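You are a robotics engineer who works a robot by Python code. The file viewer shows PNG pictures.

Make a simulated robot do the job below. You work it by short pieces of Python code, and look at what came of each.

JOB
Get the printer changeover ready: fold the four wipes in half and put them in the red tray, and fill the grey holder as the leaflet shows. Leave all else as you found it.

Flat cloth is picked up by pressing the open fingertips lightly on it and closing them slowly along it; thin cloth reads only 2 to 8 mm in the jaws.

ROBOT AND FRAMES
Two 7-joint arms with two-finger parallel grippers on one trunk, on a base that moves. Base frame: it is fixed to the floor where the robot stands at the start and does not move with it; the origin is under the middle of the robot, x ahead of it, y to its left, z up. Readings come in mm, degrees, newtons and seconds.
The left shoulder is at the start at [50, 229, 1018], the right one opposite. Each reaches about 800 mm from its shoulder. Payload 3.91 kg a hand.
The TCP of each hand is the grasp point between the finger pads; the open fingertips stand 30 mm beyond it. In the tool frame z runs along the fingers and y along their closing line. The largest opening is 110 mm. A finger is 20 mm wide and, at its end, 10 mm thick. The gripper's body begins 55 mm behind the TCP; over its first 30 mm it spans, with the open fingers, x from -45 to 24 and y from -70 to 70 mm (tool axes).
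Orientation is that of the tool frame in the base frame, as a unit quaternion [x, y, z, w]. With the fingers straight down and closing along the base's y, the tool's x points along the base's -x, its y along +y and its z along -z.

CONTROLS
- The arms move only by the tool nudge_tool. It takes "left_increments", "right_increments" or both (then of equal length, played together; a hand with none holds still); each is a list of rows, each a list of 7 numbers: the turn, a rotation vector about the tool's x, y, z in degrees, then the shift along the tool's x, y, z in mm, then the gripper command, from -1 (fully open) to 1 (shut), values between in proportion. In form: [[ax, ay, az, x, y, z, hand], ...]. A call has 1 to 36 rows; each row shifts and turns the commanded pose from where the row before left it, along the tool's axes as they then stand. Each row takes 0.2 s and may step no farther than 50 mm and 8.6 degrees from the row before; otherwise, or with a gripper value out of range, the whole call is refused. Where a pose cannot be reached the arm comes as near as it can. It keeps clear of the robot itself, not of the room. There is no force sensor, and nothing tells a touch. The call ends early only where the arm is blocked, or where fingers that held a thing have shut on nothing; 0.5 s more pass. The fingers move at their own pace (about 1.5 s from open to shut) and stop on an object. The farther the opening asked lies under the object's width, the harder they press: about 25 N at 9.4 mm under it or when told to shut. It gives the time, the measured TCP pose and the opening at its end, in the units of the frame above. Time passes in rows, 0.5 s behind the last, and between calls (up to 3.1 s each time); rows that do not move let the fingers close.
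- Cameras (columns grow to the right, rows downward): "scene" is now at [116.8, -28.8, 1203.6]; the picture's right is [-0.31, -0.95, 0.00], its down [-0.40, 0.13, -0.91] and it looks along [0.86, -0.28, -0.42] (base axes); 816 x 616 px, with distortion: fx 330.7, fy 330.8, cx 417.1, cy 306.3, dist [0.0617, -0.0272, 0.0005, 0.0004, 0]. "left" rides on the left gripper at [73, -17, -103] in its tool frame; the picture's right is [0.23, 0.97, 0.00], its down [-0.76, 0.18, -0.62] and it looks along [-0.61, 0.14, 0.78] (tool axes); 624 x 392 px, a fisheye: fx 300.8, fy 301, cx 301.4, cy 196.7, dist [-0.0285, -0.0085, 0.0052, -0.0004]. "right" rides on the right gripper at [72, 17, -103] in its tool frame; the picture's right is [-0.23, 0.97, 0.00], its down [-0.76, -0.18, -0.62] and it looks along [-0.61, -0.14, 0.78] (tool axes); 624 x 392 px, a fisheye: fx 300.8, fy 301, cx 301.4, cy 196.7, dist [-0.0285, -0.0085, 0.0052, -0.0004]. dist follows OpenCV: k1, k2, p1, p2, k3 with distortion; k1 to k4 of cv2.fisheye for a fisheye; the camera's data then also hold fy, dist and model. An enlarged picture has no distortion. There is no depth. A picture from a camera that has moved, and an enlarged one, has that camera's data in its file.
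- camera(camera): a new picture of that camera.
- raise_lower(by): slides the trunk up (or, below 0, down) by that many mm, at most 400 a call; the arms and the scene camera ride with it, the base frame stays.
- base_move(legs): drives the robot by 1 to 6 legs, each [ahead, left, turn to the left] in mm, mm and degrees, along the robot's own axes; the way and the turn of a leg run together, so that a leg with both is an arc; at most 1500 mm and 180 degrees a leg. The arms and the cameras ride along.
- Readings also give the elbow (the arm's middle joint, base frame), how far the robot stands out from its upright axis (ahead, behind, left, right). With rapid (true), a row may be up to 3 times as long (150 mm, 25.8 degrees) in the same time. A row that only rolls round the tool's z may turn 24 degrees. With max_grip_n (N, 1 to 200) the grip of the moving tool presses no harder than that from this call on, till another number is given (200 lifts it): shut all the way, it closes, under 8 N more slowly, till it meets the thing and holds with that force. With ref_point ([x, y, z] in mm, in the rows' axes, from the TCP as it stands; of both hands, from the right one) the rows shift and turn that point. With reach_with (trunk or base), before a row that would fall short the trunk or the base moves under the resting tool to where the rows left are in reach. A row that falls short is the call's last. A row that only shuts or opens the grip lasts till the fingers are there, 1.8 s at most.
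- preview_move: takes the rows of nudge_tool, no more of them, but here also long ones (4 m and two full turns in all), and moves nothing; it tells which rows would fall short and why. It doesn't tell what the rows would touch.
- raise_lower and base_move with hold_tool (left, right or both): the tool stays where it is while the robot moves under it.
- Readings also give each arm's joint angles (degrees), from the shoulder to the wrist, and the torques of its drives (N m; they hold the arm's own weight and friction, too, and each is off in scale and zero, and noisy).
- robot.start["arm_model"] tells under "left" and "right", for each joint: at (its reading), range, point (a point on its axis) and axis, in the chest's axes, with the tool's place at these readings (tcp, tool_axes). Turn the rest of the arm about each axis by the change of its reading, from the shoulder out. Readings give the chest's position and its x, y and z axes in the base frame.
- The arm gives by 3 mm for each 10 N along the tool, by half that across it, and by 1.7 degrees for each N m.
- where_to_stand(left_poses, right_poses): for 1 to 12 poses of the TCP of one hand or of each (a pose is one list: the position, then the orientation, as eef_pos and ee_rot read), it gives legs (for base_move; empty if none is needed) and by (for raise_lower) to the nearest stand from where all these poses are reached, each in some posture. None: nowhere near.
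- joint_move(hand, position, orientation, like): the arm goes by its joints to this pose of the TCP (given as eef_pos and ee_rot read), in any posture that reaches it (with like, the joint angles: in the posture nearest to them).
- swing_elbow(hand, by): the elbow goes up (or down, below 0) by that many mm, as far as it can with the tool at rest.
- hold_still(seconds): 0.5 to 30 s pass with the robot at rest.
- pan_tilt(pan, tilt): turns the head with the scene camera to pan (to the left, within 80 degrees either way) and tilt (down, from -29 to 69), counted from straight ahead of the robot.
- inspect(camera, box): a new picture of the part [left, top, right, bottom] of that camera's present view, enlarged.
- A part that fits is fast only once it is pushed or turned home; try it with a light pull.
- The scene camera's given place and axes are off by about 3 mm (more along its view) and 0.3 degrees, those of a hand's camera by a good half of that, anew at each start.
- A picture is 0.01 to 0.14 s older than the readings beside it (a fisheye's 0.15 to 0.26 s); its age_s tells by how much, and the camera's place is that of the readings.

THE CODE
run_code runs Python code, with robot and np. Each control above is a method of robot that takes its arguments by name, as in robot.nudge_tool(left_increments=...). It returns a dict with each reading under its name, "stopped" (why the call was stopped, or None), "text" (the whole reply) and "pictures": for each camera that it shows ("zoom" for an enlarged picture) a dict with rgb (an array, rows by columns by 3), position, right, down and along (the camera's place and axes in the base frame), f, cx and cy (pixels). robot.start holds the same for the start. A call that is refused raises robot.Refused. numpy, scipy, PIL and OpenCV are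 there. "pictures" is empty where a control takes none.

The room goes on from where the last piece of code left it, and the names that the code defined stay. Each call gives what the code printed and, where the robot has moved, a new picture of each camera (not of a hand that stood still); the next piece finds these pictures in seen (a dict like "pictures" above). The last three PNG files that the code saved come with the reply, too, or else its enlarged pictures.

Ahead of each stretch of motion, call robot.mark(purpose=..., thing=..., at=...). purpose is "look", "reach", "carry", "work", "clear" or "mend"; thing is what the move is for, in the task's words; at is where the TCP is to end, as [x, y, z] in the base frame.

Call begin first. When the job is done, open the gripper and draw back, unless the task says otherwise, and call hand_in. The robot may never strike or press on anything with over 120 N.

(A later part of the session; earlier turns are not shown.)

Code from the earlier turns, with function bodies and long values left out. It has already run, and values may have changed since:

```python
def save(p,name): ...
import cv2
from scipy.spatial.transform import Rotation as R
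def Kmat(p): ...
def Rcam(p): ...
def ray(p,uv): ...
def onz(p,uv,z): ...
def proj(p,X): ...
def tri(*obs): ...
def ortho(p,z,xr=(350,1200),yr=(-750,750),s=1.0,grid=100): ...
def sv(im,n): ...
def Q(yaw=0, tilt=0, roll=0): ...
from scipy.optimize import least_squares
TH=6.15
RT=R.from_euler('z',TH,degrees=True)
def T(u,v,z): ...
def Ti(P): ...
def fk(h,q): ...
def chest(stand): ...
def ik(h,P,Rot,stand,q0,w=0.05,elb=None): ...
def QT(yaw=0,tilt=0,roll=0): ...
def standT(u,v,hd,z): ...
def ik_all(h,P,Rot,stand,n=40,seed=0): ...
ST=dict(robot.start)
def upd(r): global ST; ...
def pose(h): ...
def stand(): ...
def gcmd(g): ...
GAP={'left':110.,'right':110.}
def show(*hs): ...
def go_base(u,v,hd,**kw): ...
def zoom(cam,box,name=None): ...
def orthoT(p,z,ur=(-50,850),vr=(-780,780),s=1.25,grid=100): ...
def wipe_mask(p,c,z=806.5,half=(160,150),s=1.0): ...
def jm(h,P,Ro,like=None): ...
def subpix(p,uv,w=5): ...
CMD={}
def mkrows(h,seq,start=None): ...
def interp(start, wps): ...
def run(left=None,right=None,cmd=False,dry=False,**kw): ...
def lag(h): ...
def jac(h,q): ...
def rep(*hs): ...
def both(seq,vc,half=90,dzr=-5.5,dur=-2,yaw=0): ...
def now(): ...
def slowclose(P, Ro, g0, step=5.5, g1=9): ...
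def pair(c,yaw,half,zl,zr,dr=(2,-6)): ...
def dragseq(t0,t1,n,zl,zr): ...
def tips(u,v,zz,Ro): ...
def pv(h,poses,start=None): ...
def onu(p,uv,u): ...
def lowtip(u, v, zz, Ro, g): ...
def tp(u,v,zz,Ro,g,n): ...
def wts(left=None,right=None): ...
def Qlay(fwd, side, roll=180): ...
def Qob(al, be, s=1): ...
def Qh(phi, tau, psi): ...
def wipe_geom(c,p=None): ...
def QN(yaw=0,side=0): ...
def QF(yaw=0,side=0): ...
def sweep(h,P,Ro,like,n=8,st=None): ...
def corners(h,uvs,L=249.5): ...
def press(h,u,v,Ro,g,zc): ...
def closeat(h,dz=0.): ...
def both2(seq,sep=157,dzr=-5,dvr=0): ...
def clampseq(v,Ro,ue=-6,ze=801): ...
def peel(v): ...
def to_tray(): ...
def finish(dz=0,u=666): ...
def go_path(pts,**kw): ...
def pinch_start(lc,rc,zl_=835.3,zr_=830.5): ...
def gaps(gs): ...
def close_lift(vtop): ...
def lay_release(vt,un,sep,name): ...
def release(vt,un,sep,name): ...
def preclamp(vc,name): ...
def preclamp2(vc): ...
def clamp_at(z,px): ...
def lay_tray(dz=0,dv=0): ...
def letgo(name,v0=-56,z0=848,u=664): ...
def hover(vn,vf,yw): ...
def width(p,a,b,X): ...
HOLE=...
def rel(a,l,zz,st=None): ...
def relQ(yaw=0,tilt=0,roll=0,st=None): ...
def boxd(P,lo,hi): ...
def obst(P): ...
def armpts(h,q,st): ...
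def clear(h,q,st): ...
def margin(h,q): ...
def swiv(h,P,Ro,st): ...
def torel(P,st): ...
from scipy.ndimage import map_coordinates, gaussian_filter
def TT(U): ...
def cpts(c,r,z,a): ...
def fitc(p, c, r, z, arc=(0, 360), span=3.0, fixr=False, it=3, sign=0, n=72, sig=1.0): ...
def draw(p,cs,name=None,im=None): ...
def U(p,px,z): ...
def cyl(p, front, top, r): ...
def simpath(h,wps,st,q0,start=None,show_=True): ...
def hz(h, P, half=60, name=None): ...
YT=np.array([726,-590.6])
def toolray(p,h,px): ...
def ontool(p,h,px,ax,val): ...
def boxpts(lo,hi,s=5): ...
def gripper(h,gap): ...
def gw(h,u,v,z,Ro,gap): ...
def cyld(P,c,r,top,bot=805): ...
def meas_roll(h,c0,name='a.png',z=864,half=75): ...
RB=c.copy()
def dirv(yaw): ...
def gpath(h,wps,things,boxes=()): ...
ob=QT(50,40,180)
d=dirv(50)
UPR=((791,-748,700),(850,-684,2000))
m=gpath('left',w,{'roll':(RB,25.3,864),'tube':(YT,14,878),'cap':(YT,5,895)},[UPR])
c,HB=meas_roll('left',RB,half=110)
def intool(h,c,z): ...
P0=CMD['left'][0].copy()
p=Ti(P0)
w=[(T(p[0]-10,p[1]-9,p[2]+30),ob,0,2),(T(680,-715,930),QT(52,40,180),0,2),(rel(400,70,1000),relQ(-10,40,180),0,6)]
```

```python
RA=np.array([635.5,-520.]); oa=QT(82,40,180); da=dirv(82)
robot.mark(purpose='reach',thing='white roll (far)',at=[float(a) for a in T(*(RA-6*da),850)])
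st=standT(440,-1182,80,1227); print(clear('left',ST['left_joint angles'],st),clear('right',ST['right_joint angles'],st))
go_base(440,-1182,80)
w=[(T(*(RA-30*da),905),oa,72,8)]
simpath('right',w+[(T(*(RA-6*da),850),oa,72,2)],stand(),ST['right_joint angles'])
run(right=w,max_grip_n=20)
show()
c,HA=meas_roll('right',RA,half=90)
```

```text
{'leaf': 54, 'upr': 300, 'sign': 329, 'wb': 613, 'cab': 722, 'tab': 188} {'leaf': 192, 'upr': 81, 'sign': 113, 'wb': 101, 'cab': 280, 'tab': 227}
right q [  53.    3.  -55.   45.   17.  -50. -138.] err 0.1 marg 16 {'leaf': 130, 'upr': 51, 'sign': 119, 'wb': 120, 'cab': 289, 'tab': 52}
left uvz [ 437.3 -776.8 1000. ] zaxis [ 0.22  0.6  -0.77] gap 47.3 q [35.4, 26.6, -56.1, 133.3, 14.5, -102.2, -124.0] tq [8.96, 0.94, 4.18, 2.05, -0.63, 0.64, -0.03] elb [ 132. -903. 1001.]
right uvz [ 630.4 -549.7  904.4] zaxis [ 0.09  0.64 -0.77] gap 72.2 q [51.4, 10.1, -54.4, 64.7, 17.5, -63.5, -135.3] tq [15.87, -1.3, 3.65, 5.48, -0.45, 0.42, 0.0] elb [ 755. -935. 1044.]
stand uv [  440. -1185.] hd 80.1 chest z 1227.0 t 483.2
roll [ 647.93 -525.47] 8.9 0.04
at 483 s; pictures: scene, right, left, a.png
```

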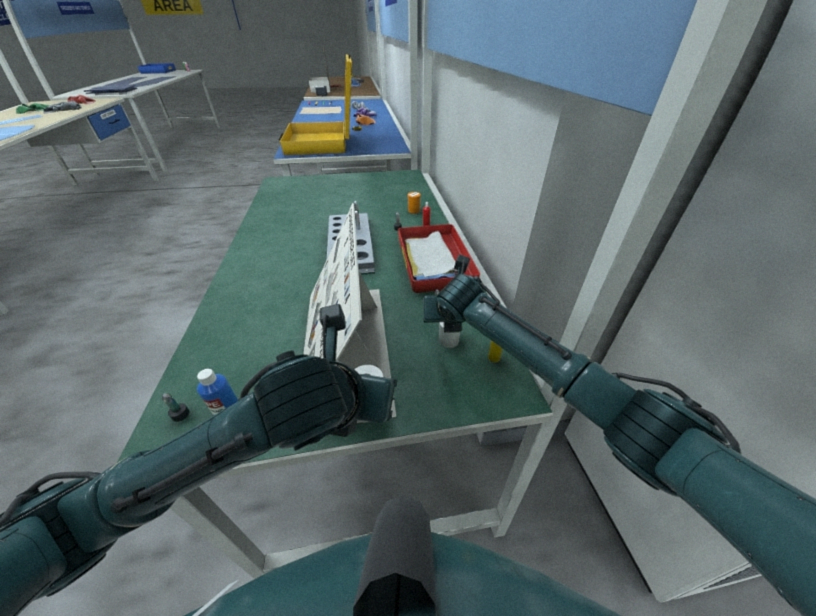

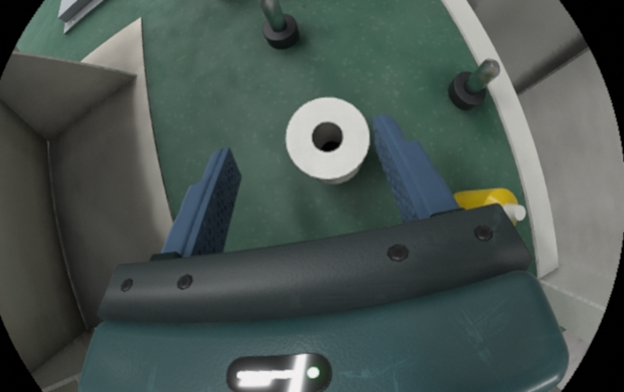

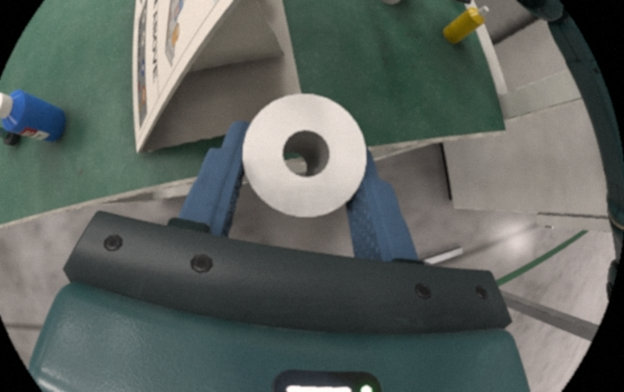

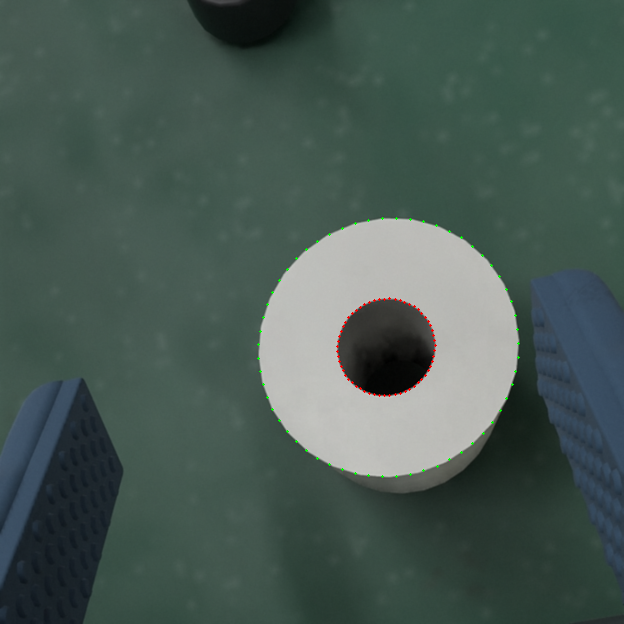

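```python
zs=zoom('scene',(400,280,540,385)); cs=fitc(zs,(634,-523.5),25,805,arc=(-170,-40),span=6,fixr=True); print('scene',cs); draw(zs,[(cs[0],25,805)],'b.png')
def topz(p,c,z,rtrue,span=2,arc=(0,360)):
    # height of a rim of known radius from its apparent size
    c1,r1,e1=fitc(p,c,rtrue*0.97,z,span=span,arc=arc); o=Ti(p['position']); k=rtrue/r1
    return (o[:2]+(c1-o[:2])*k).round(2),round(o[2]+(z-o[2])*k,1),e1
cA,zA,e=topz(HA,c,864,25.0); print(cA,zA,e)
assert np.linalg.norm(cs[0]-[634,-523.5])<6
RA=cA
w=[(T(*(RA-14*da),zA+14),oa,66,3),(T(*(RA-7*da),zA-12),oa,66,2)]
print(gpath('right',w,{'roll':(RA,25,zA),'tube':((736,-595),14,886)}))
run(right=w,cmd=True)
c,HA=meas_roll('right',RA,z=zA,half=110); print(intool('right',c,zA),topz(HA,c,zA,25.0),lag('right'))
```

```text
scene (array([ 633.73, -524.03]), 25.0, 0.05)
[ 648.   -523.53] 855.2 0.04
{'roll': 4.6, 'tube': 21.1, 'table': np.float64(8.8)}
roll [ 648.14 -526.31] 9.4 0.03
[10.76  1.95 -7.15] (array([ 648.17, -526.36]), np.float64(855.4), 0.04) [-1.35  0.84 -0.4 ]
at 485 s; pictures: scene, right, b.png, a.png
```

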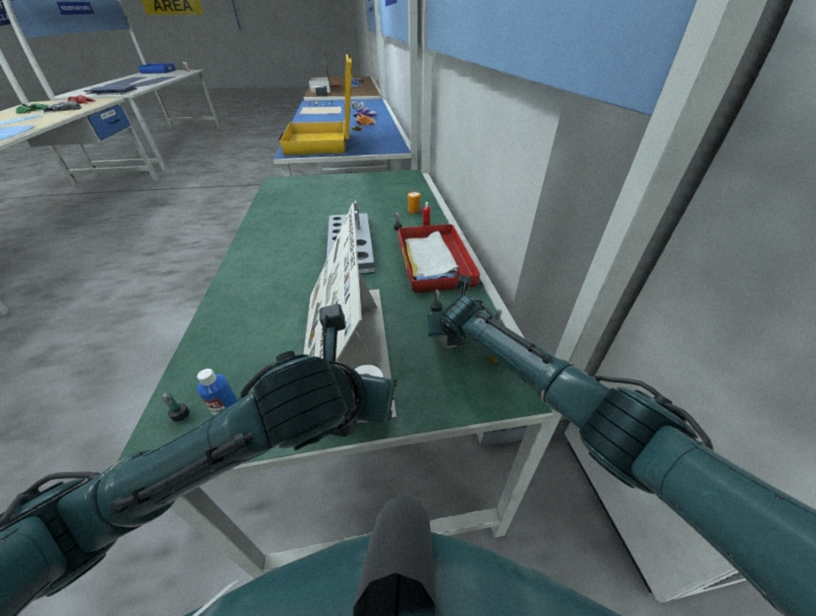

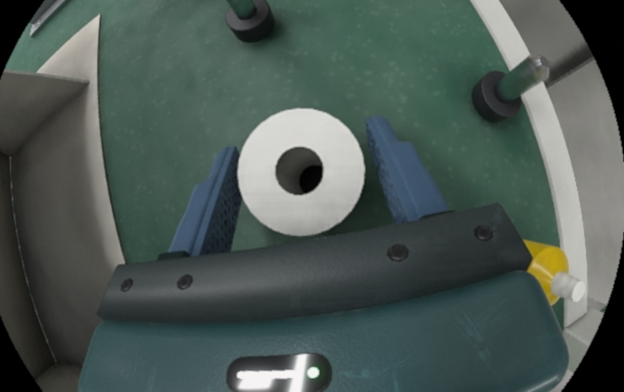

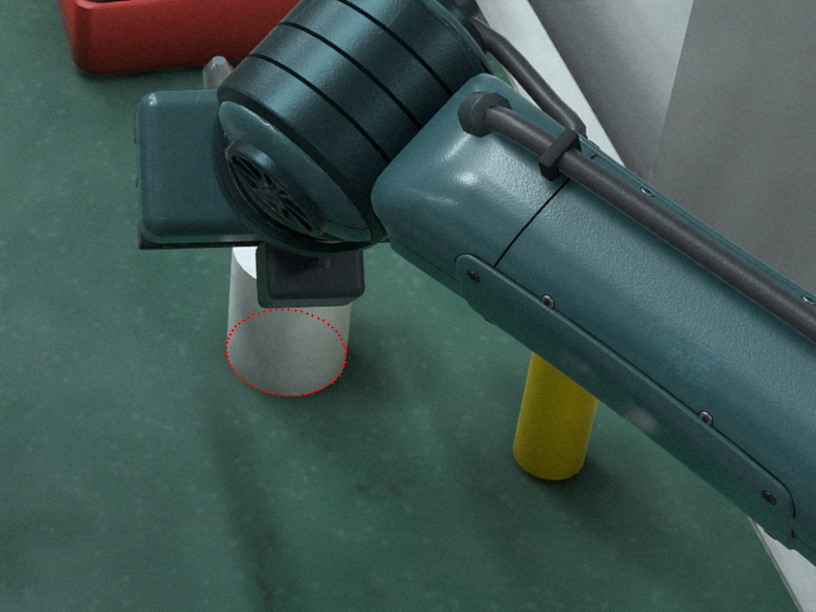

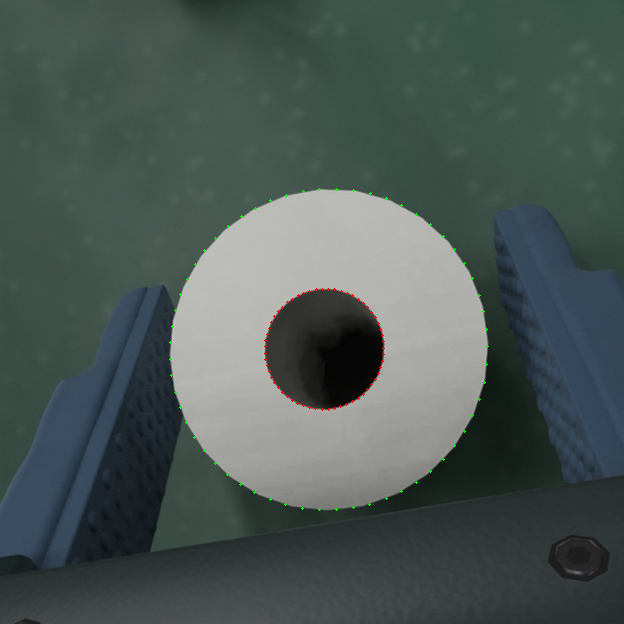

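```python
P0=CMD['right'][0].copy()
run(right=[(P0+RT.apply([1.0,0,0]),oa,0,1)],cmd=True,max_grip_n=20)
print('gap',ST['right_finger_gap'],lag('right'))
assert 44<ST['right_finger_gap']<54
robot.mark(purpose='carry',thing='white rolls',at=[float(a) for a in T(438,47,875)])
p=Ti(P0)
w=[(T(p[0]-2,p[1]-10,p[2]+45),oa,0,2),(rel(430,-150,1000),relQ(5,40,180),0,7)]
simpath('right',w,stand(),ST['right_joint angles'])
run(right=w,cmd=True)
show()
SE2=seen['scene'] if False else robot.camera(camera='scene')['pictures']['scene']
```

```text
gap 45.9 [-0.39  0.33 -0.3 ]
right q [  35.   40.  -49.  133.   23.  -94. -123.] err 0.1 marg 10 {'leaf': 146, 'upr': 55, 'sign': 130, 'wb': 113, 'cab': 287, 'tab': 67}
left uvz [ 437.2 -776.7  999.8] zaxis [ 0.22  0.6  -0.77] gap 47.3 q [35.4, 26.6, -56.0, 133.3, 14.5, -102.3, -124.0] tq [9.75, -0.1, 4.33, 2.2, -0.71, 0.49, -0.06] elb [ 132. -903. 1001.]
right uvz [ 661. -787. 1000.] zaxis [ 0.05  0.64 -0.76] gap 45.7 q [33.9, 39.7, -48.4, 133.6, 21.8, -94.8, -123.6] tq [9.97, 1.27, 4.41, 3.57, -0.44, 0.28, -0.06] elb [  885. -1058.  1028.]
stand uv [  440. -1185.] hd 80.1 chest z 1226.7 t 488.2
at 488 s; pictures: scene, right
```

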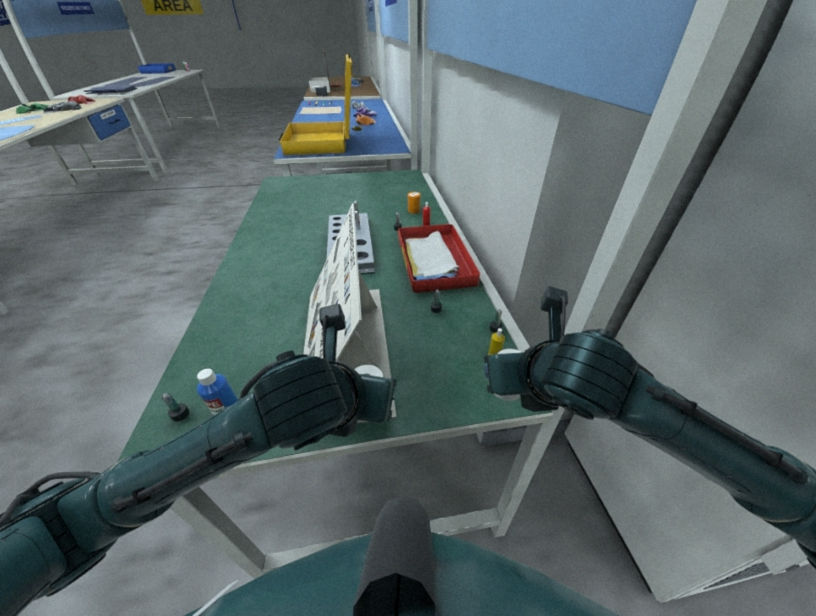

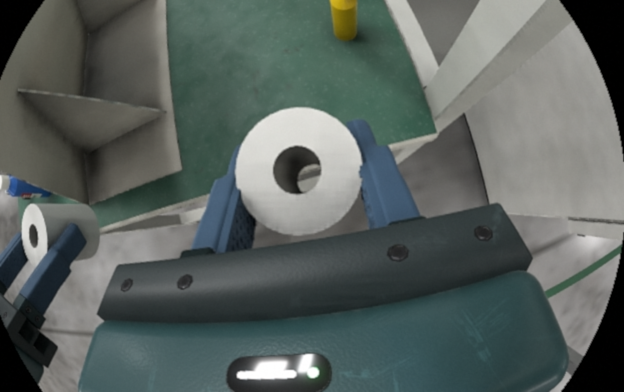

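```python
def basesweep(pts,extra=((161,-640),25,926)):
    x,y,h0,zc=stand(); mn={}
    for u,v,hd in pts:
        p=T(u,v,0); d=R.from_euler('z',-h0,degrees=True).apply([p[0]-x,p[1]-y,0])[:2]; dth=TH+hd-h0; a=np.radians(dth)
        Vm=lambda a: np.array([[np.sin(a),-(1-np.cos(a))],[1-np.cos(a),np.sin(a)]])/a if abs(a)>1e-4 else np.eye(2)
        d=np.linalg.solve(Vm(a),d); m={'leg':d.round(0).tolist()}
        for t in np.linspace(0,1,25):
            e=R.from_euler('z',h0,degrees=True).apply([*(Vm(a*t)@d*t),0]); st=(x+e[0],y+e[1],h0+dth*t,zc)
            b=Ti([st[0],st[1],0]); b[2]=780
            m['base-table']=int(min(m.get('base-table',9999),boxd(b[None],(0,-748,0),(795,745,805))[0]))
            m['base-legs']=int(min(m.get('base-legs',9999),boxd(b[None],(0,-735,0),(795,-690,805))[0],boxd(b[None],(0,690,0),(795,735,805))[0]))
            m['base-foot']=int(min(m.get('base-foot',9999),boxd(b[None],(790,-1215,0),(1260,-1175,805))[0]))
            for h in ('left','right'):
                P,r=armpts(h,ST[h+'_joint angles'],st)
                c,Rc=chest(st); tcp=Ti(Rc.apply(fk(h,ST[h+'_joint angles'])[0])+c); P=np.vstack([P,tcp,tcp-[0,0,25]]); r=np.r_[r,45,35]
                o=obst(P)
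                if extra: o['bottle']=np.hypot(np.maximum(np.linalg.norm(P[:,:2]-extra[0],axis=1)-extra[1],0),np.maximum(P[:,2]-extra[2],0))
                for k in o:
                    if k in ('cab','sign'): continue
                    m[k]=int(min(m.get(k,999),np.min(o[k]-r)))
        print((u,v,hd),m); x,y,h0=p[0],p[1],TH+hd
PATH_EF=[(260,-1330,70),(-400,-1080,30),(-450,-200,0),(-195,70,0)]
basesweep(PATH_EF)
basesweep([(150,-1340,65),(-470,-900,20),(-195,70,0)])
```

```text
(260, -1330, 70) {'leg': [-186.0, 137.0], 'base-table': 437, 'base-legs': 450, 'base-foot': 349, 'leaf': 26, 'upr': 87, 'wb': 112, 'tab': 137, 'bottle': 192}
(-400, -1080, 30) {'leg': [-238.0, 680.0], 'base-table': 505, 'base-legs': 516, 'base-foot': 542, 'leaf': 177, 'upr': 289, 'wb': 245, 'tab': 165, 'bottle': 213}
(-450, -200, 0) {'leg': [182.0, 873.0], 'base-table': 450, 'base-legs': 471, 'base-foot': 1193, 'leaf': 329, 'upr': 736, 'wb': 941, 'tab': 136, 'bottle': 140}
(-195, 70, 0) {'leg': [255.0, 270.0], 'base-table': 194, 'base-legs': 649, 'base-foot': 1570, 'leaf': 199, 'upr': 772, 'wb': 999, 'tab': 134, 'bottle': 248}
(150, -1340, 65) {'leg': [-235.0, 231.0], 'base-table': 437, 'base-legs': 450, 'base-foot': 349, 'leaf': 26, 'upr': 87, 'wb': 114, 'tab': 137, 'bottle': 192}
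(-470, -900, 20) {'leg': [-164.0, 763.0], 'base-table': 464, 'base-legs': 474, 'base-foot': 652, 'leaf': 219, 'upr': 373, 'wb': 359, 'tab': 144, 'bottle': 187}
(-195, 70, 0) {'leg': [441.0, 912.0], 'base-table': 195, 'base-legs': 432, 'base-foot': 1289, 'leaf': 170, 'upr': 697, 'wb': 999, 'tab': 134, 'bottle': 80}
at 488 s; pictures: none, as the robot has not moved
```

```python
go_path([(150,-1340,65),(-480,-900,20),(-215,85,0)])
show()
S=robot.camera(camera='scene')['pictures']['scene']
c=proj(S,T(420,50,850)); ZP=zoom('scene',(c[0]-110,c[1]-83,c[0]+110,c[1]+83))
draw(ZP,[(HOLE[k][:2],r_,833) for k,r_ in (('p1',16.2),('p2',16.2),('p3',16.2),('p4',16.2),('glue',15),('flux',15),('bottle',24),('jar',25.5),('pin1',8.5),('pin2',8.5))],'a.png')
print(HOLE)
```

```text
left uvz [261.4 140.4 999.8] zaxis [ 0.63 -0.14 -0.77] gap 47.3 q [35.4, 26.6, -56.0, 133.3, 14.5, -102.3, -124.0] tq [9.62, 0.3, 4.11, 1.93, -0.56, 0.67, -0.06] elb [  99.  428. 1001.]
right uvz [277.8 -83.1 999.3] zaxis [ 0.64  0.02 -0.77] gap 45.7 q [33.9, 39.8, -48.4, 133.5, 21.8, -94.7, -123.6] tq [9.55, 1.73, 4.23, 3.77, -0.53, 0.29, -0.02] elb [  36. -339. 1028.]
stand uv [-139.   87.] hd -2.9 chest z 1226.9 t 505.7
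{'p1': (367.7, 147.6), 'p2': (367.7, 95.5), 'p3': (367.7, 43.4), 'p4': (367.7, -8.5), 'glue': (368, -77.4), 'flux': (368, -142.3), 'bottle': (444.5, -52.7), 'jar': (444.5, -137.7), 'pin1': (444.3, 132.7), 'pin2': (444.3, 47.4)}
at 506 s; pictures: scene, right, left, a.png
```

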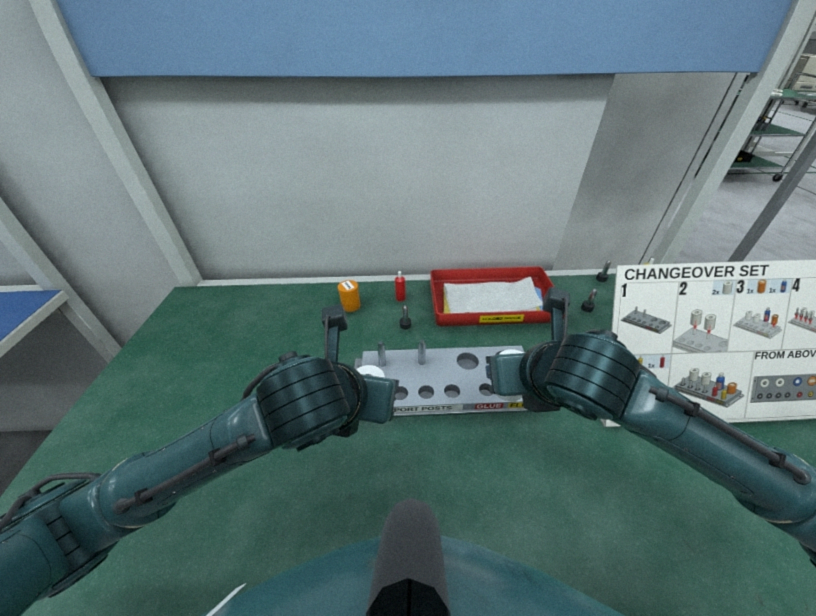

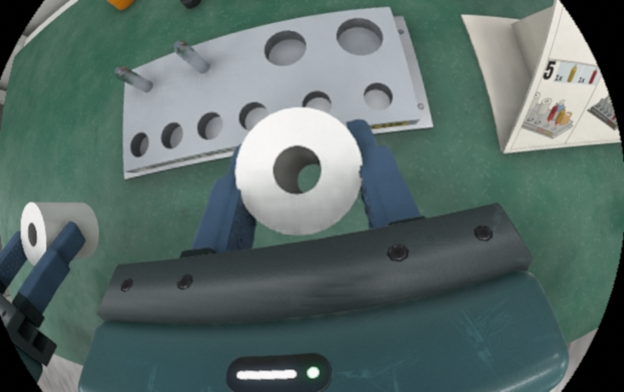

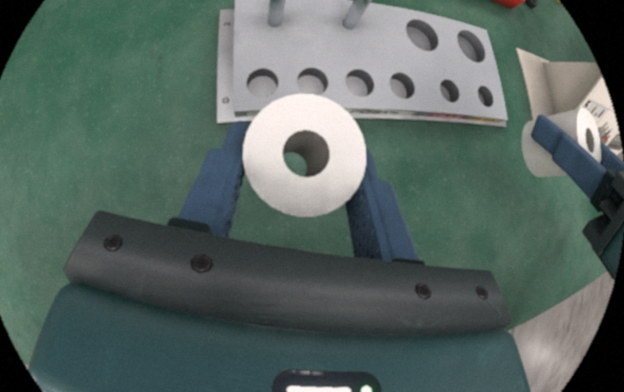

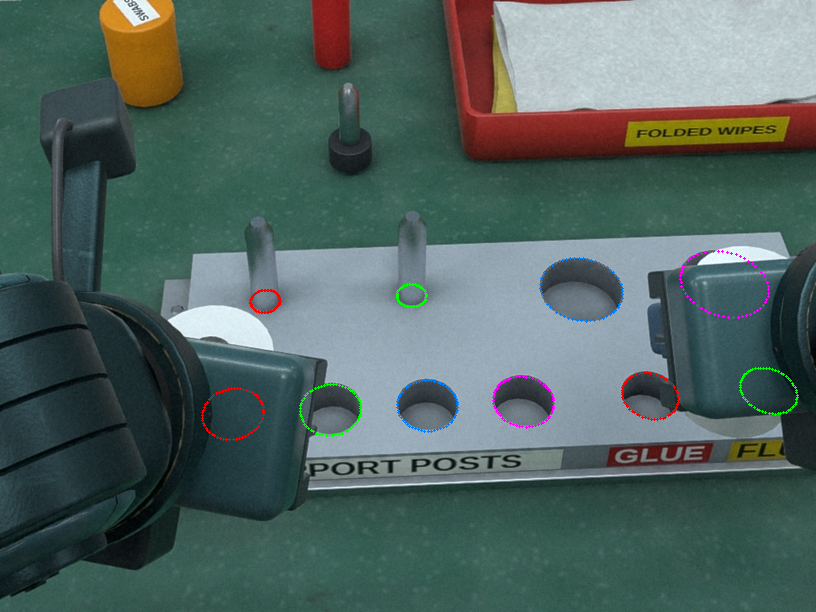

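```python
HR={'p1':16.2,'p2':16.2,'p3':16.2,'p4':16.2,'glue':15,'flux':15,'bottle':24,'jar':25.5}
def find_hole(p,c0,r,z,rng=12,arc=(0,360)):
    g=gaussian_filter(p['rgb'].astype(float).mean(2),1.5); best=None
    arcs=arc if isinstance(arc[0],(tuple,list)) else [arc]
    a=np.concatenate([np.radians(np.linspace(a0,a1,20)) for a0,a1 in arcs])
    for du in np.arange(-rng,rng+.1,1.0):
        for dv in np.arange(-rng,rng+.1,1.0):
            c=np.array(c0[:2])+[du,dv]; i=proj(p,cpts(c,r-1.6,z,a)); o=proj(p,cpts(c,r+1.6,z,a))
            d=map_coordinates(g,o.T[::-1],order=1,mode='nearest')-map_coordinates(g,i.T[::-1],order=1,mode='nearest')
            s=np.clip(d,-25,25).mean()
            if best is None or s>best[0]: best=(s,c)
    return fitc(p,best[1],r,z,arc=arc,span=2.5,sign=1)
def holder_fit(h,names,off=(0,0,0),rng=10,name='a.png'):
    obs=[];ims=[]; z=833+off[2]
    for k in names:
        c0=np.array(HOLE[k])+off[:2]; p=hz(h,T(*c0,z),55)
        c,r_,e=find_hole(p,c0,HR[k],z,rng); obs.append((k,c,r_,e)); ims.append(cv2.resize(draw(p,[(c,r_,z)]),(312,312)))
        print(' ',k,c,r_,e,'d',(c-HOLE[k]).round(1))
    o=Ti(p['position']); L=np.array([HOLE[k] for k,*_ in obs],float); C=np.array([c for _,c,_,_ in obs]); m=np.array([405.,0])
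    def model(x,L): 
        a=np.radians(x[3]); return m+(L-m)@np.array([[np.cos(a),np.sin(a)],[-np.sin(a),np.cos(a)]])+x[:2]
    def f(x):
        k=(o[2]-833-x[2])/(o[2]-z); return np.r_[(o[:2]+(C-o[:2])*k-model(x,L)).ravel(),0.3*x[3],0.02*(x[2]-off[2])]
    s=least_squares(f,[*off,0],loss='soft_l1',f_scale=0.5)
    print('off',s.x.round(2),'res',np.abs(s.fun[:-2]).max().round(2))
    if name: sv(np.hstack(ims),name)
    return s.x,{k:model(s.x,np.array(v,float)).round(2) for k,v in HOLE.items()}
xl,HL=holder_fit('left',['p2','p3','p4','glue','bottle'],name='a.png')
xr,HRr=holder_fit('right',['p2','p3','flux','bottle','jar'],off=(0,-5,-7),name='b.png')
print(HL['pin1'],HRr['pin2'])
```

```text
p2 [375.16  98.03] 16.52 0.08 d [7.5 2.5]
  p3 [376.01  45.11] 16.6 0.08 d [8.3 1.7]
  p4 [377.06  -7.95] 16.61 0.08 d [9.4 0.5]
  glue [378.46 -78.72] 15.61 0.08 d [10.5 -1.3]
  bottle [456.12 -52.48] 24.84 0.11 d [11.6  0.2]
off [6.29 4.69 6.64 0.89] res 0.26
  p2 [371.53  87.36] 16.28 0.05 d [ 3.8 -8.1]
  p3 [371.06  35.35] 16.34 0.05 d [ 3.4 -8. ]
  flux [ 369.54 -151.12] 15.46 0.04 d [ 1.5 -8.8]
  bottle [446.54 -61.47] 24.31 0.05 d [ 2.  -8.8]
  jar [ 446.01 -146.8 ] 26.36 0.08 d [ 1.5 -9.1]
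off [ 2.66 -8.7  -6.58 -0.55] res 0.41
[448.54 137.98] [447.41  38.32]
at 506 s; pictures: a.png, b.png
```

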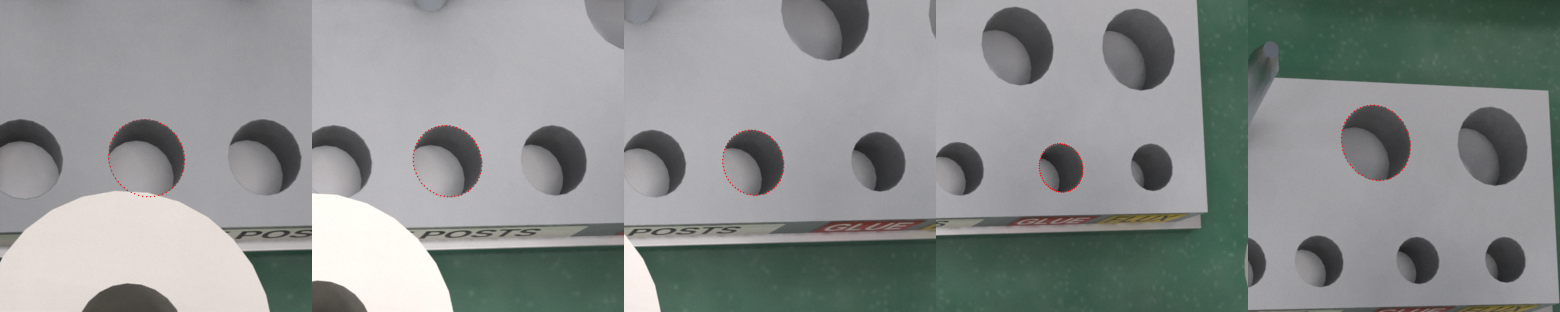

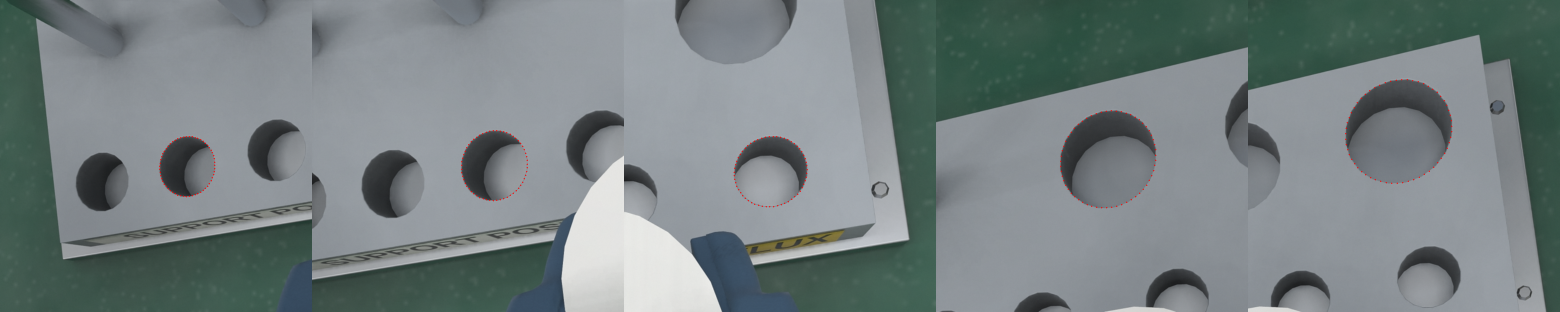

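```python
print('pin tips',onu(ZP,(258,221),444.3),onu(ZP,(412,216),444.3))
def held_roll(h,name=None):
    P,Ro=pose(h); g=Ti(P+Ro.apply(TOOL[h])); p=hz(h,T(*g),80)
    c1,r1,e1=fitc(p,g,9.4,g[2],span=3); c,z,e=topz(p,c1,g[2],25.0/1.0,span=2,arc=[(-50,50),(130,230)]) if False else topz(p,c1,g[2],25.0,span=2)
    if name: draw(p,[(c,25,z),(c,9.4,z),(c,9.4,z-59)],name)
    return np.array([*c,z]),p
TOOL={'left':np.array([13.5,-0.7,0.35]),'right':np.array([10.8,0.5,-7.2])}
for h in ('left','right'):
    g,p=held_roll(h,'a.png' if h=='left' else 'b.png'); TOOL[h]=intool(h,g[:2],g[2]); print(h,g,TOOL[h])
def tcp_for(h,c,z,Ro): return T(c[0],c[1],z)-Ro.apply(TOOL[h])
ol=QT(-15,40,180)
robot.mark(purpose='carry',thing='white roll onto left pin',at=[float(a) for a in tcp_for('left',HL['pin1'],839+59,ol)])
w=[(tcp_for('left',HL['pin1'],903+12+59,ol),ol,0,6)]
run(left=w); upd(robot.hold_still(seconds=0.5)) if False else None
show('left')
g,p=held_roll('left','c.png'); print(g)
```

```text
pin tips [[444.3  132.01 899.71]] [[444.3   47.55 899.32]]
left [ 271.28  139.75 1009.8 ] [13.88 -1.57 -1.42]
right [ 281.95  -83.55 1012.2 ] [11.48  0.55 -7.2 ]
left uvz [438.6 138.9 964. ] zaxis [ 0.62 -0.17 -0.76] gap 47.3 q [46.4, 21.7, -52.1, 94.8, 24.0, -76.0, -140.3] tq [13.78, 0.25, 5.43, 2.92, -0.54, 0.82, 0.02] elb [ 144.  402. 1033.]
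stand uv [-139.   87.] hd -2.9 chest z 1226.8 t 507.5
[448.61 137.55 974.5 ]
at 507 s; pictures: scene, left, a.png, b.png, c.png
```

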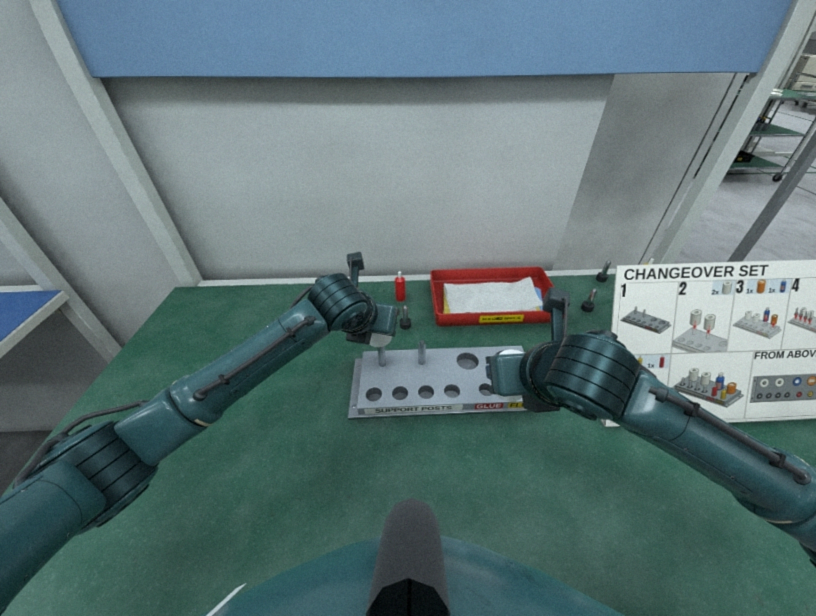

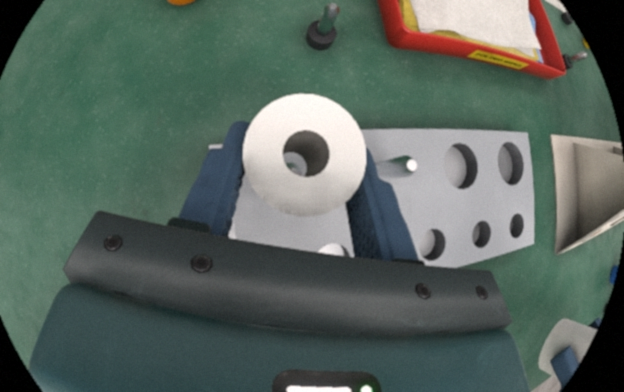

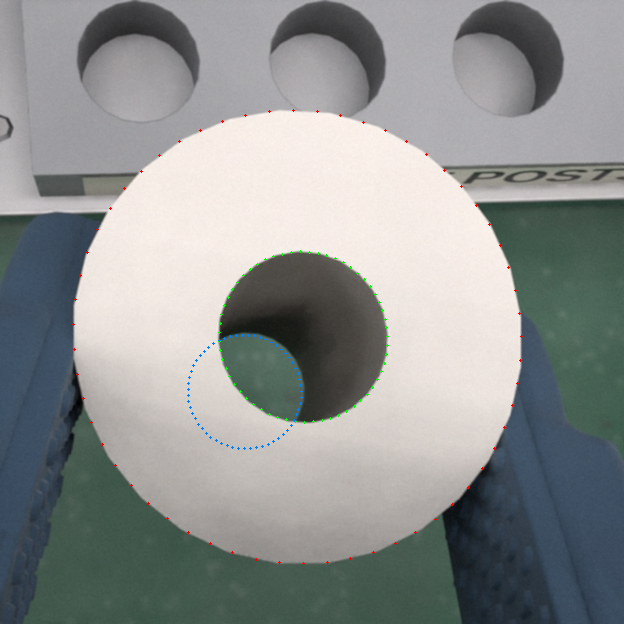

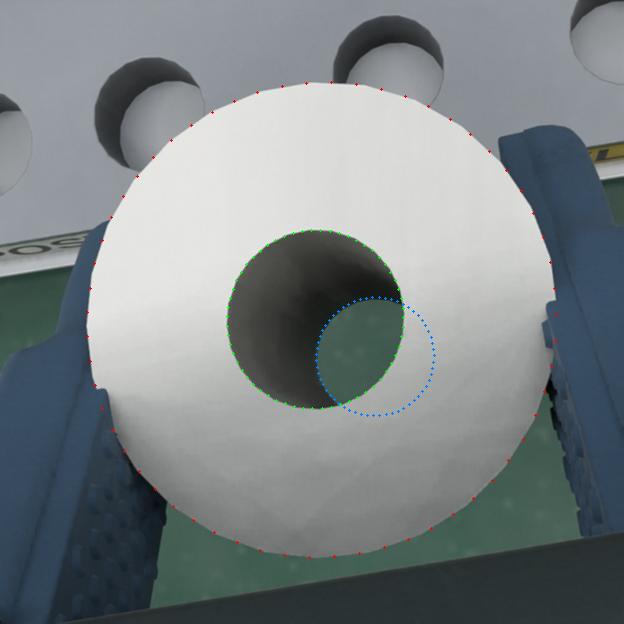

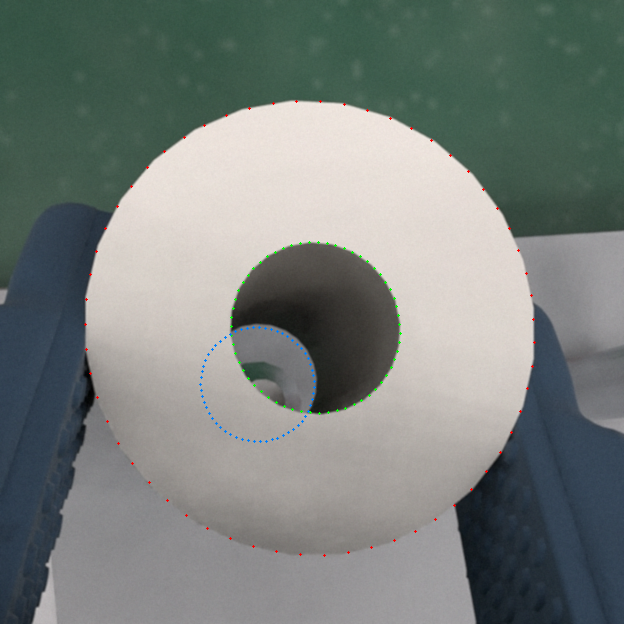

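```python
xl,HL=holder_fit('left',['glue','flux','bottle','jar'],off=xl[:3],rng=6,name='a.png')
print(HL['pin1'],HL['pin2'])
zt=833+xl[2]+66.5
print('tip via bore',U(p,(263,398),zt))
p2=hz('left',T(*HL['pin2'],zt),30,'b.png'); print(proj(p2,T(*HL['pin2'],zt)))
S=robot.camera(camera='scene')['pictures']['scene']; c=proj(S,T(444,120,900)); zs=zoom('scene',(c[0]-60,c[1]-45,c[0]+60,c[1]+45),'c.png')
```

```text
glue [373.9  -73.35] 15.14 0.1 d [5.9 4.1]
  flux [ 374.22 -138.37] 15.12 0.09 d [6.2 3.9]
  bottle [449.26 -49.36] 24.21 0.08 d [4.8 3.3]
  jar [ 449.88 -134.9 ] 26.3 0.16 d [5.4 2.8]
off [ 5.5   1.98  5.03 -0.02] res 1.05
[449.84 134.66] [449.82  49.36]
tip via bore [447.17 135.54 904.53]
[295.61 326.87]
at 507 s; pictures: a.png, b.png, c.png
```

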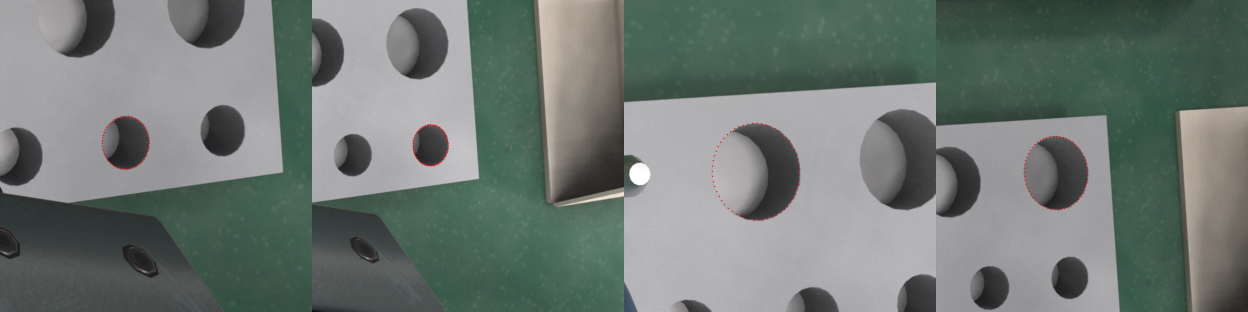

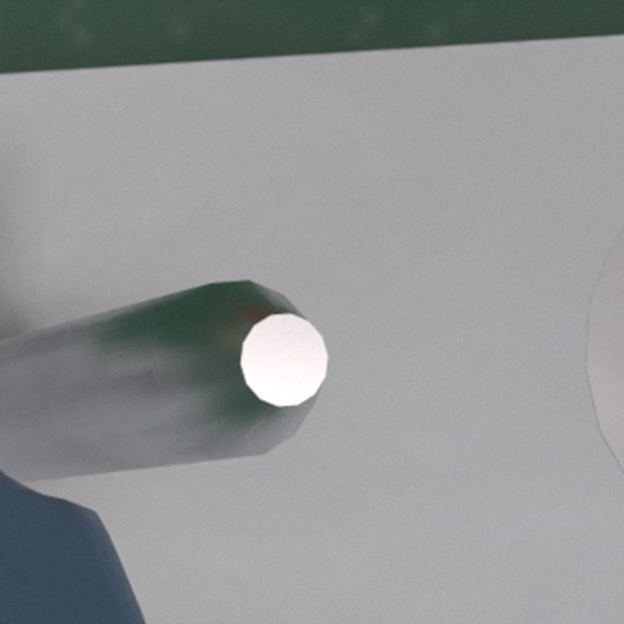

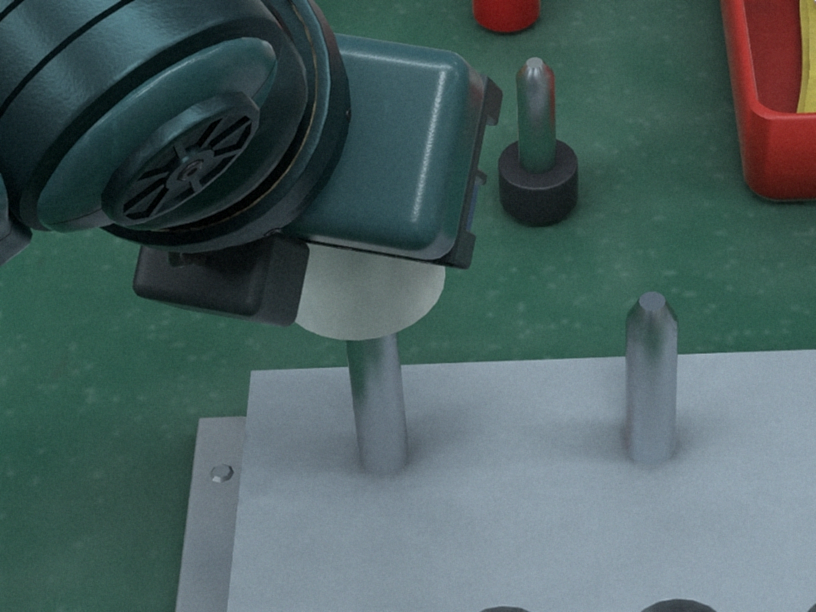

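```python
t2=U(p2,(284,360),zt); print(t2)
tgt=np.array([447.2,135.3])
w=[(tcp_for('left',tgt,904+59+2,ol),ol,0,2),(tcp_for('left',tgt,904+59-18,ol),ol,0,3)]
run(left=w,cmd=True); print(lag('left'),ST['left_finger_gap'])
assert abs(lag('left')[2])<2
run(left=[(tcp_for('left',tgt,838+59+6,ol),ol,0,3),(tcp_for('left',tgt,838+59-0.5,ol),ol,0,2)],cmd=True); print(lag('left'),ST['left_finger_gap'])
g,p=held_roll('left','a.png'); print(g,intool('left',g[:2],g[2]),TOOL['left'])
zs=zoom('scene',(c[0]-60,c[1]-35,c[0]+60,c[1]+55),'c.png')
```

```text
[447.06  50.69 904.53]
[ 0.29 -0.21  0.11] 47.3
[ 0.29 -0.21  0.01] 47.3
[447.69 135.07 896.8 ] [14.21 -1.67 -1.46] [13.88 -1.57 -1.42]
at 510 s; pictures: scene, left, a.png, c.png
```

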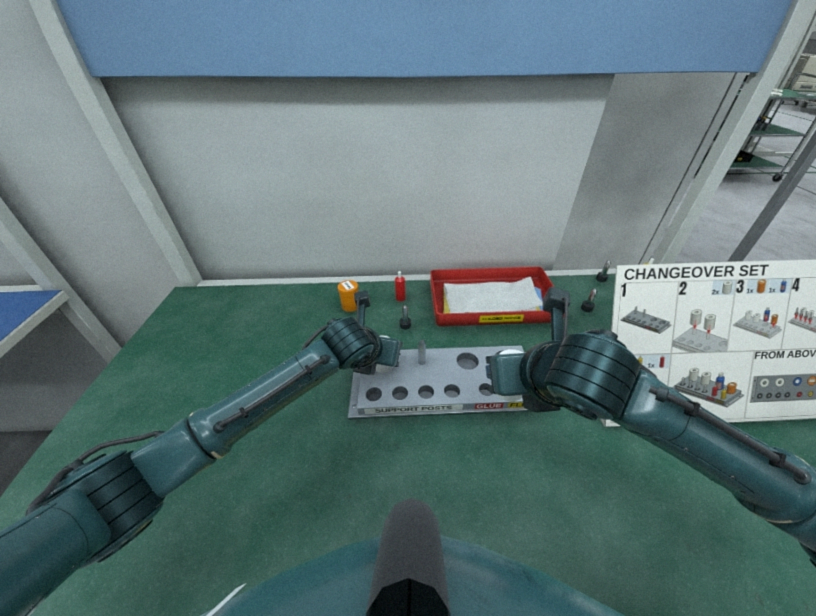

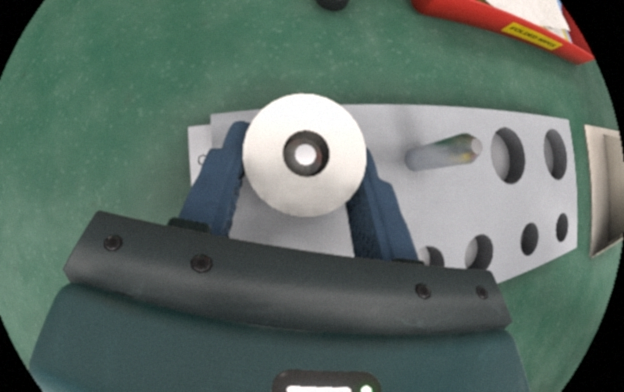

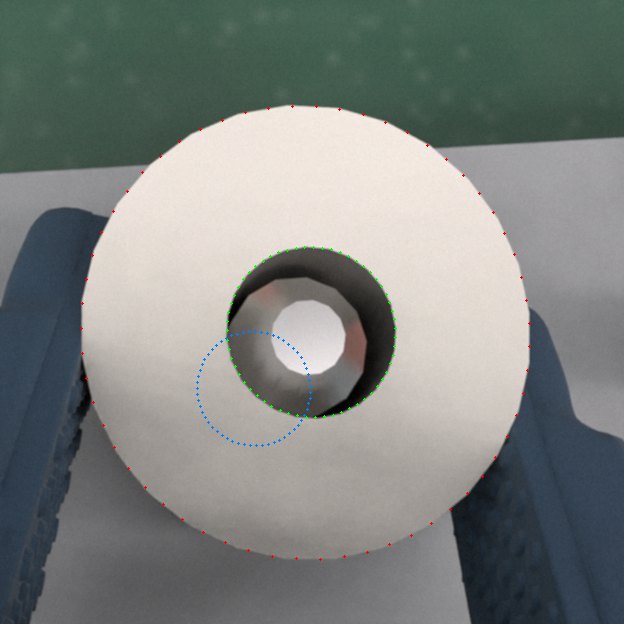

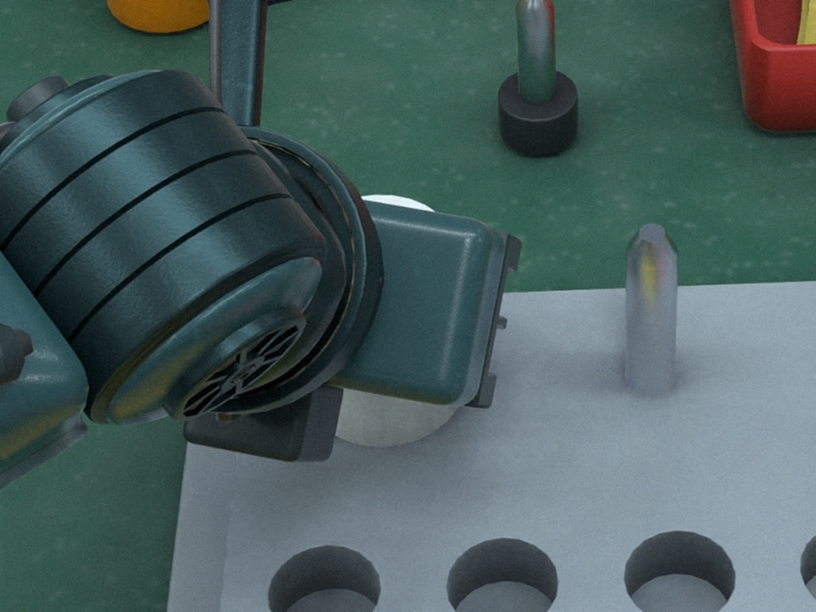

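```python
gapz=onu(zs,(385,446),444.3-25+0.8)[0][2]-833; print('gap to holder',gapz)
P0=CMD['left'][0]-np.array([0,0,float(np.clip(gapz,0,5))])
run(left=[(P0,ol,0,1)],cmd=True); print(lag('left'))
robot.mark(purpose='clear',thing='white roll on left pin',at=[float(a) for a in T(370,280,990)])
run(left=[(P0,ol,66,1)],cmd=True)
orr=QT(12,40,180); dl=dirv(-15); p0=Ti(P0)
robot.mark(purpose='carry',thing='white roll onto right pin',at=[float(a) for a in tcp_for('right',HRr['pin2'],827+59,orr)])
wl=[(T(*(p0[:2]-25*dl),p0[2]+50),ol,70,2),(T(350,270,990),QT(0,40,180),72,6)]
wr=[(pose('right')[0],pose('right')[1],0,2),(tcp_for('right',HRr['pin2'],893+12+59,orr),orr,0,6)]
run(left=wl,right=wr)
show()
g,p=held_roll('right','c.png'); print(g)
```

```text
gap to holder 1.1968883686776053
[ 0.28 -0.31  1.11]
left uvz [349.2 269.4 989.7] zaxis [ 0.64 -0.   -0.77] gap 70.4 q [33.2, 43.1, -42.2, 123.3, 23.9, -88.1, -125.6] tq [10.48, 4.18, 5.01, 1.45, -0.54, 0.61, -0.05] elb [  70.  507. 1038.]
right uvz [443.3  37.8 951.7] zaxis [ 0.63  0.14 -0.77] gap 45.7 q [49.2, 13.2, -56.5, 85.9, 21.9, -73.2, -139.4] tq [14.41, -1.76, 4.67, 5.17, -0.48, 0.59, 0.03] elb [ 131. -211. 1036.]
stand uv [-139.   87.] hd -3.0 chest z 1227.5 t 513.6
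[447.35  37.99 964.3 ]
at 514 s; pictures: scene, right, left, c.png
```

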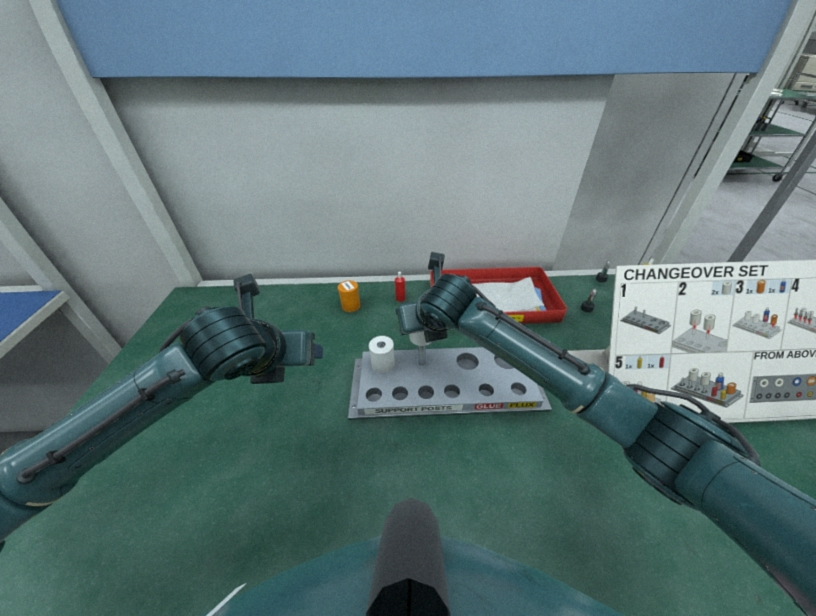

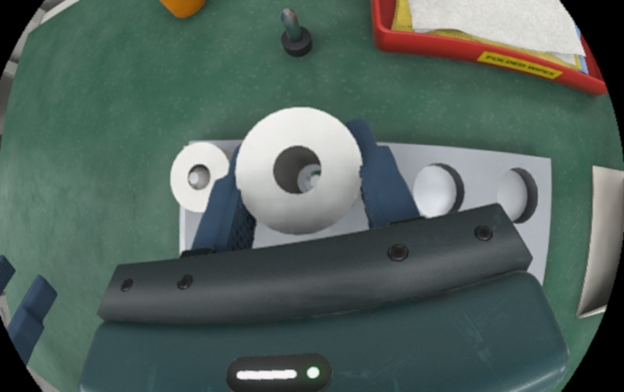

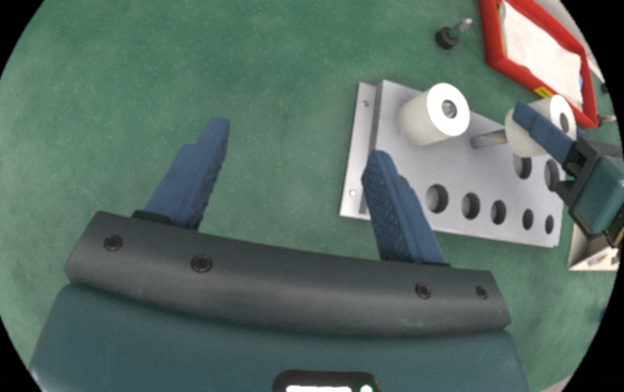

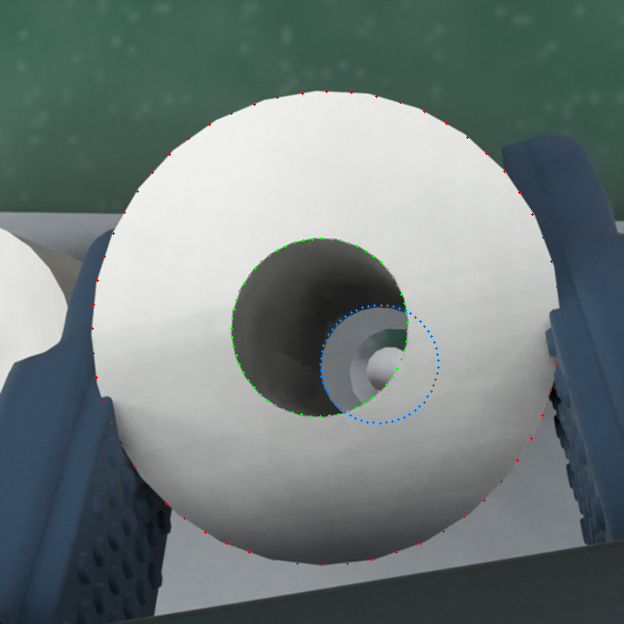

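```python
t=U(p,(389,369),893); print(t)
tgt=t[:2]+np.array([0.2,0])
w=[(tcp_for('right',tgt,893+59+2,orr),orr,0,2),(tcp_for('right',tgt,893+59-18,orr),orr,0,3)]
run(right=w,cmd=True); print(lag('right'),ST['right_finger_gap'])
assert abs(lag('right')[2])<2
run(right=[(tcp_for('right',tgt,826.5+59+6,orr),orr,0,3),(tcp_for('right',tgt,826.5+59-0.5,orr),orr,0,2)],cmd=True); print(lag('right'),ST['right_finger_gap'])
g,p=held_roll('right','a.png'); print(g,intool('right',g[:2],g[2]),TOOL['right'])
c=proj(S,T(444,60,860)); zs=zoom('scene',(c[0]-60,c[1]-45,c[0]+60,c[1]+45)); draw(zs,[(HOLE['pin1'],25,833),(HOLE['pin2'],25,833)],'c.png')
```

```text
[447.26  37.51 893.  ]
[-0.17 -0.25 -0.01] 45.7
[-0.6   0.41  0.99] 45.7
[446.88  37.57 886.  ] [11.45  0.87 -7.23] [11.48  0.55 -7.2 ]
at 516 s; pictures: scene, right, a.png, c.png
```

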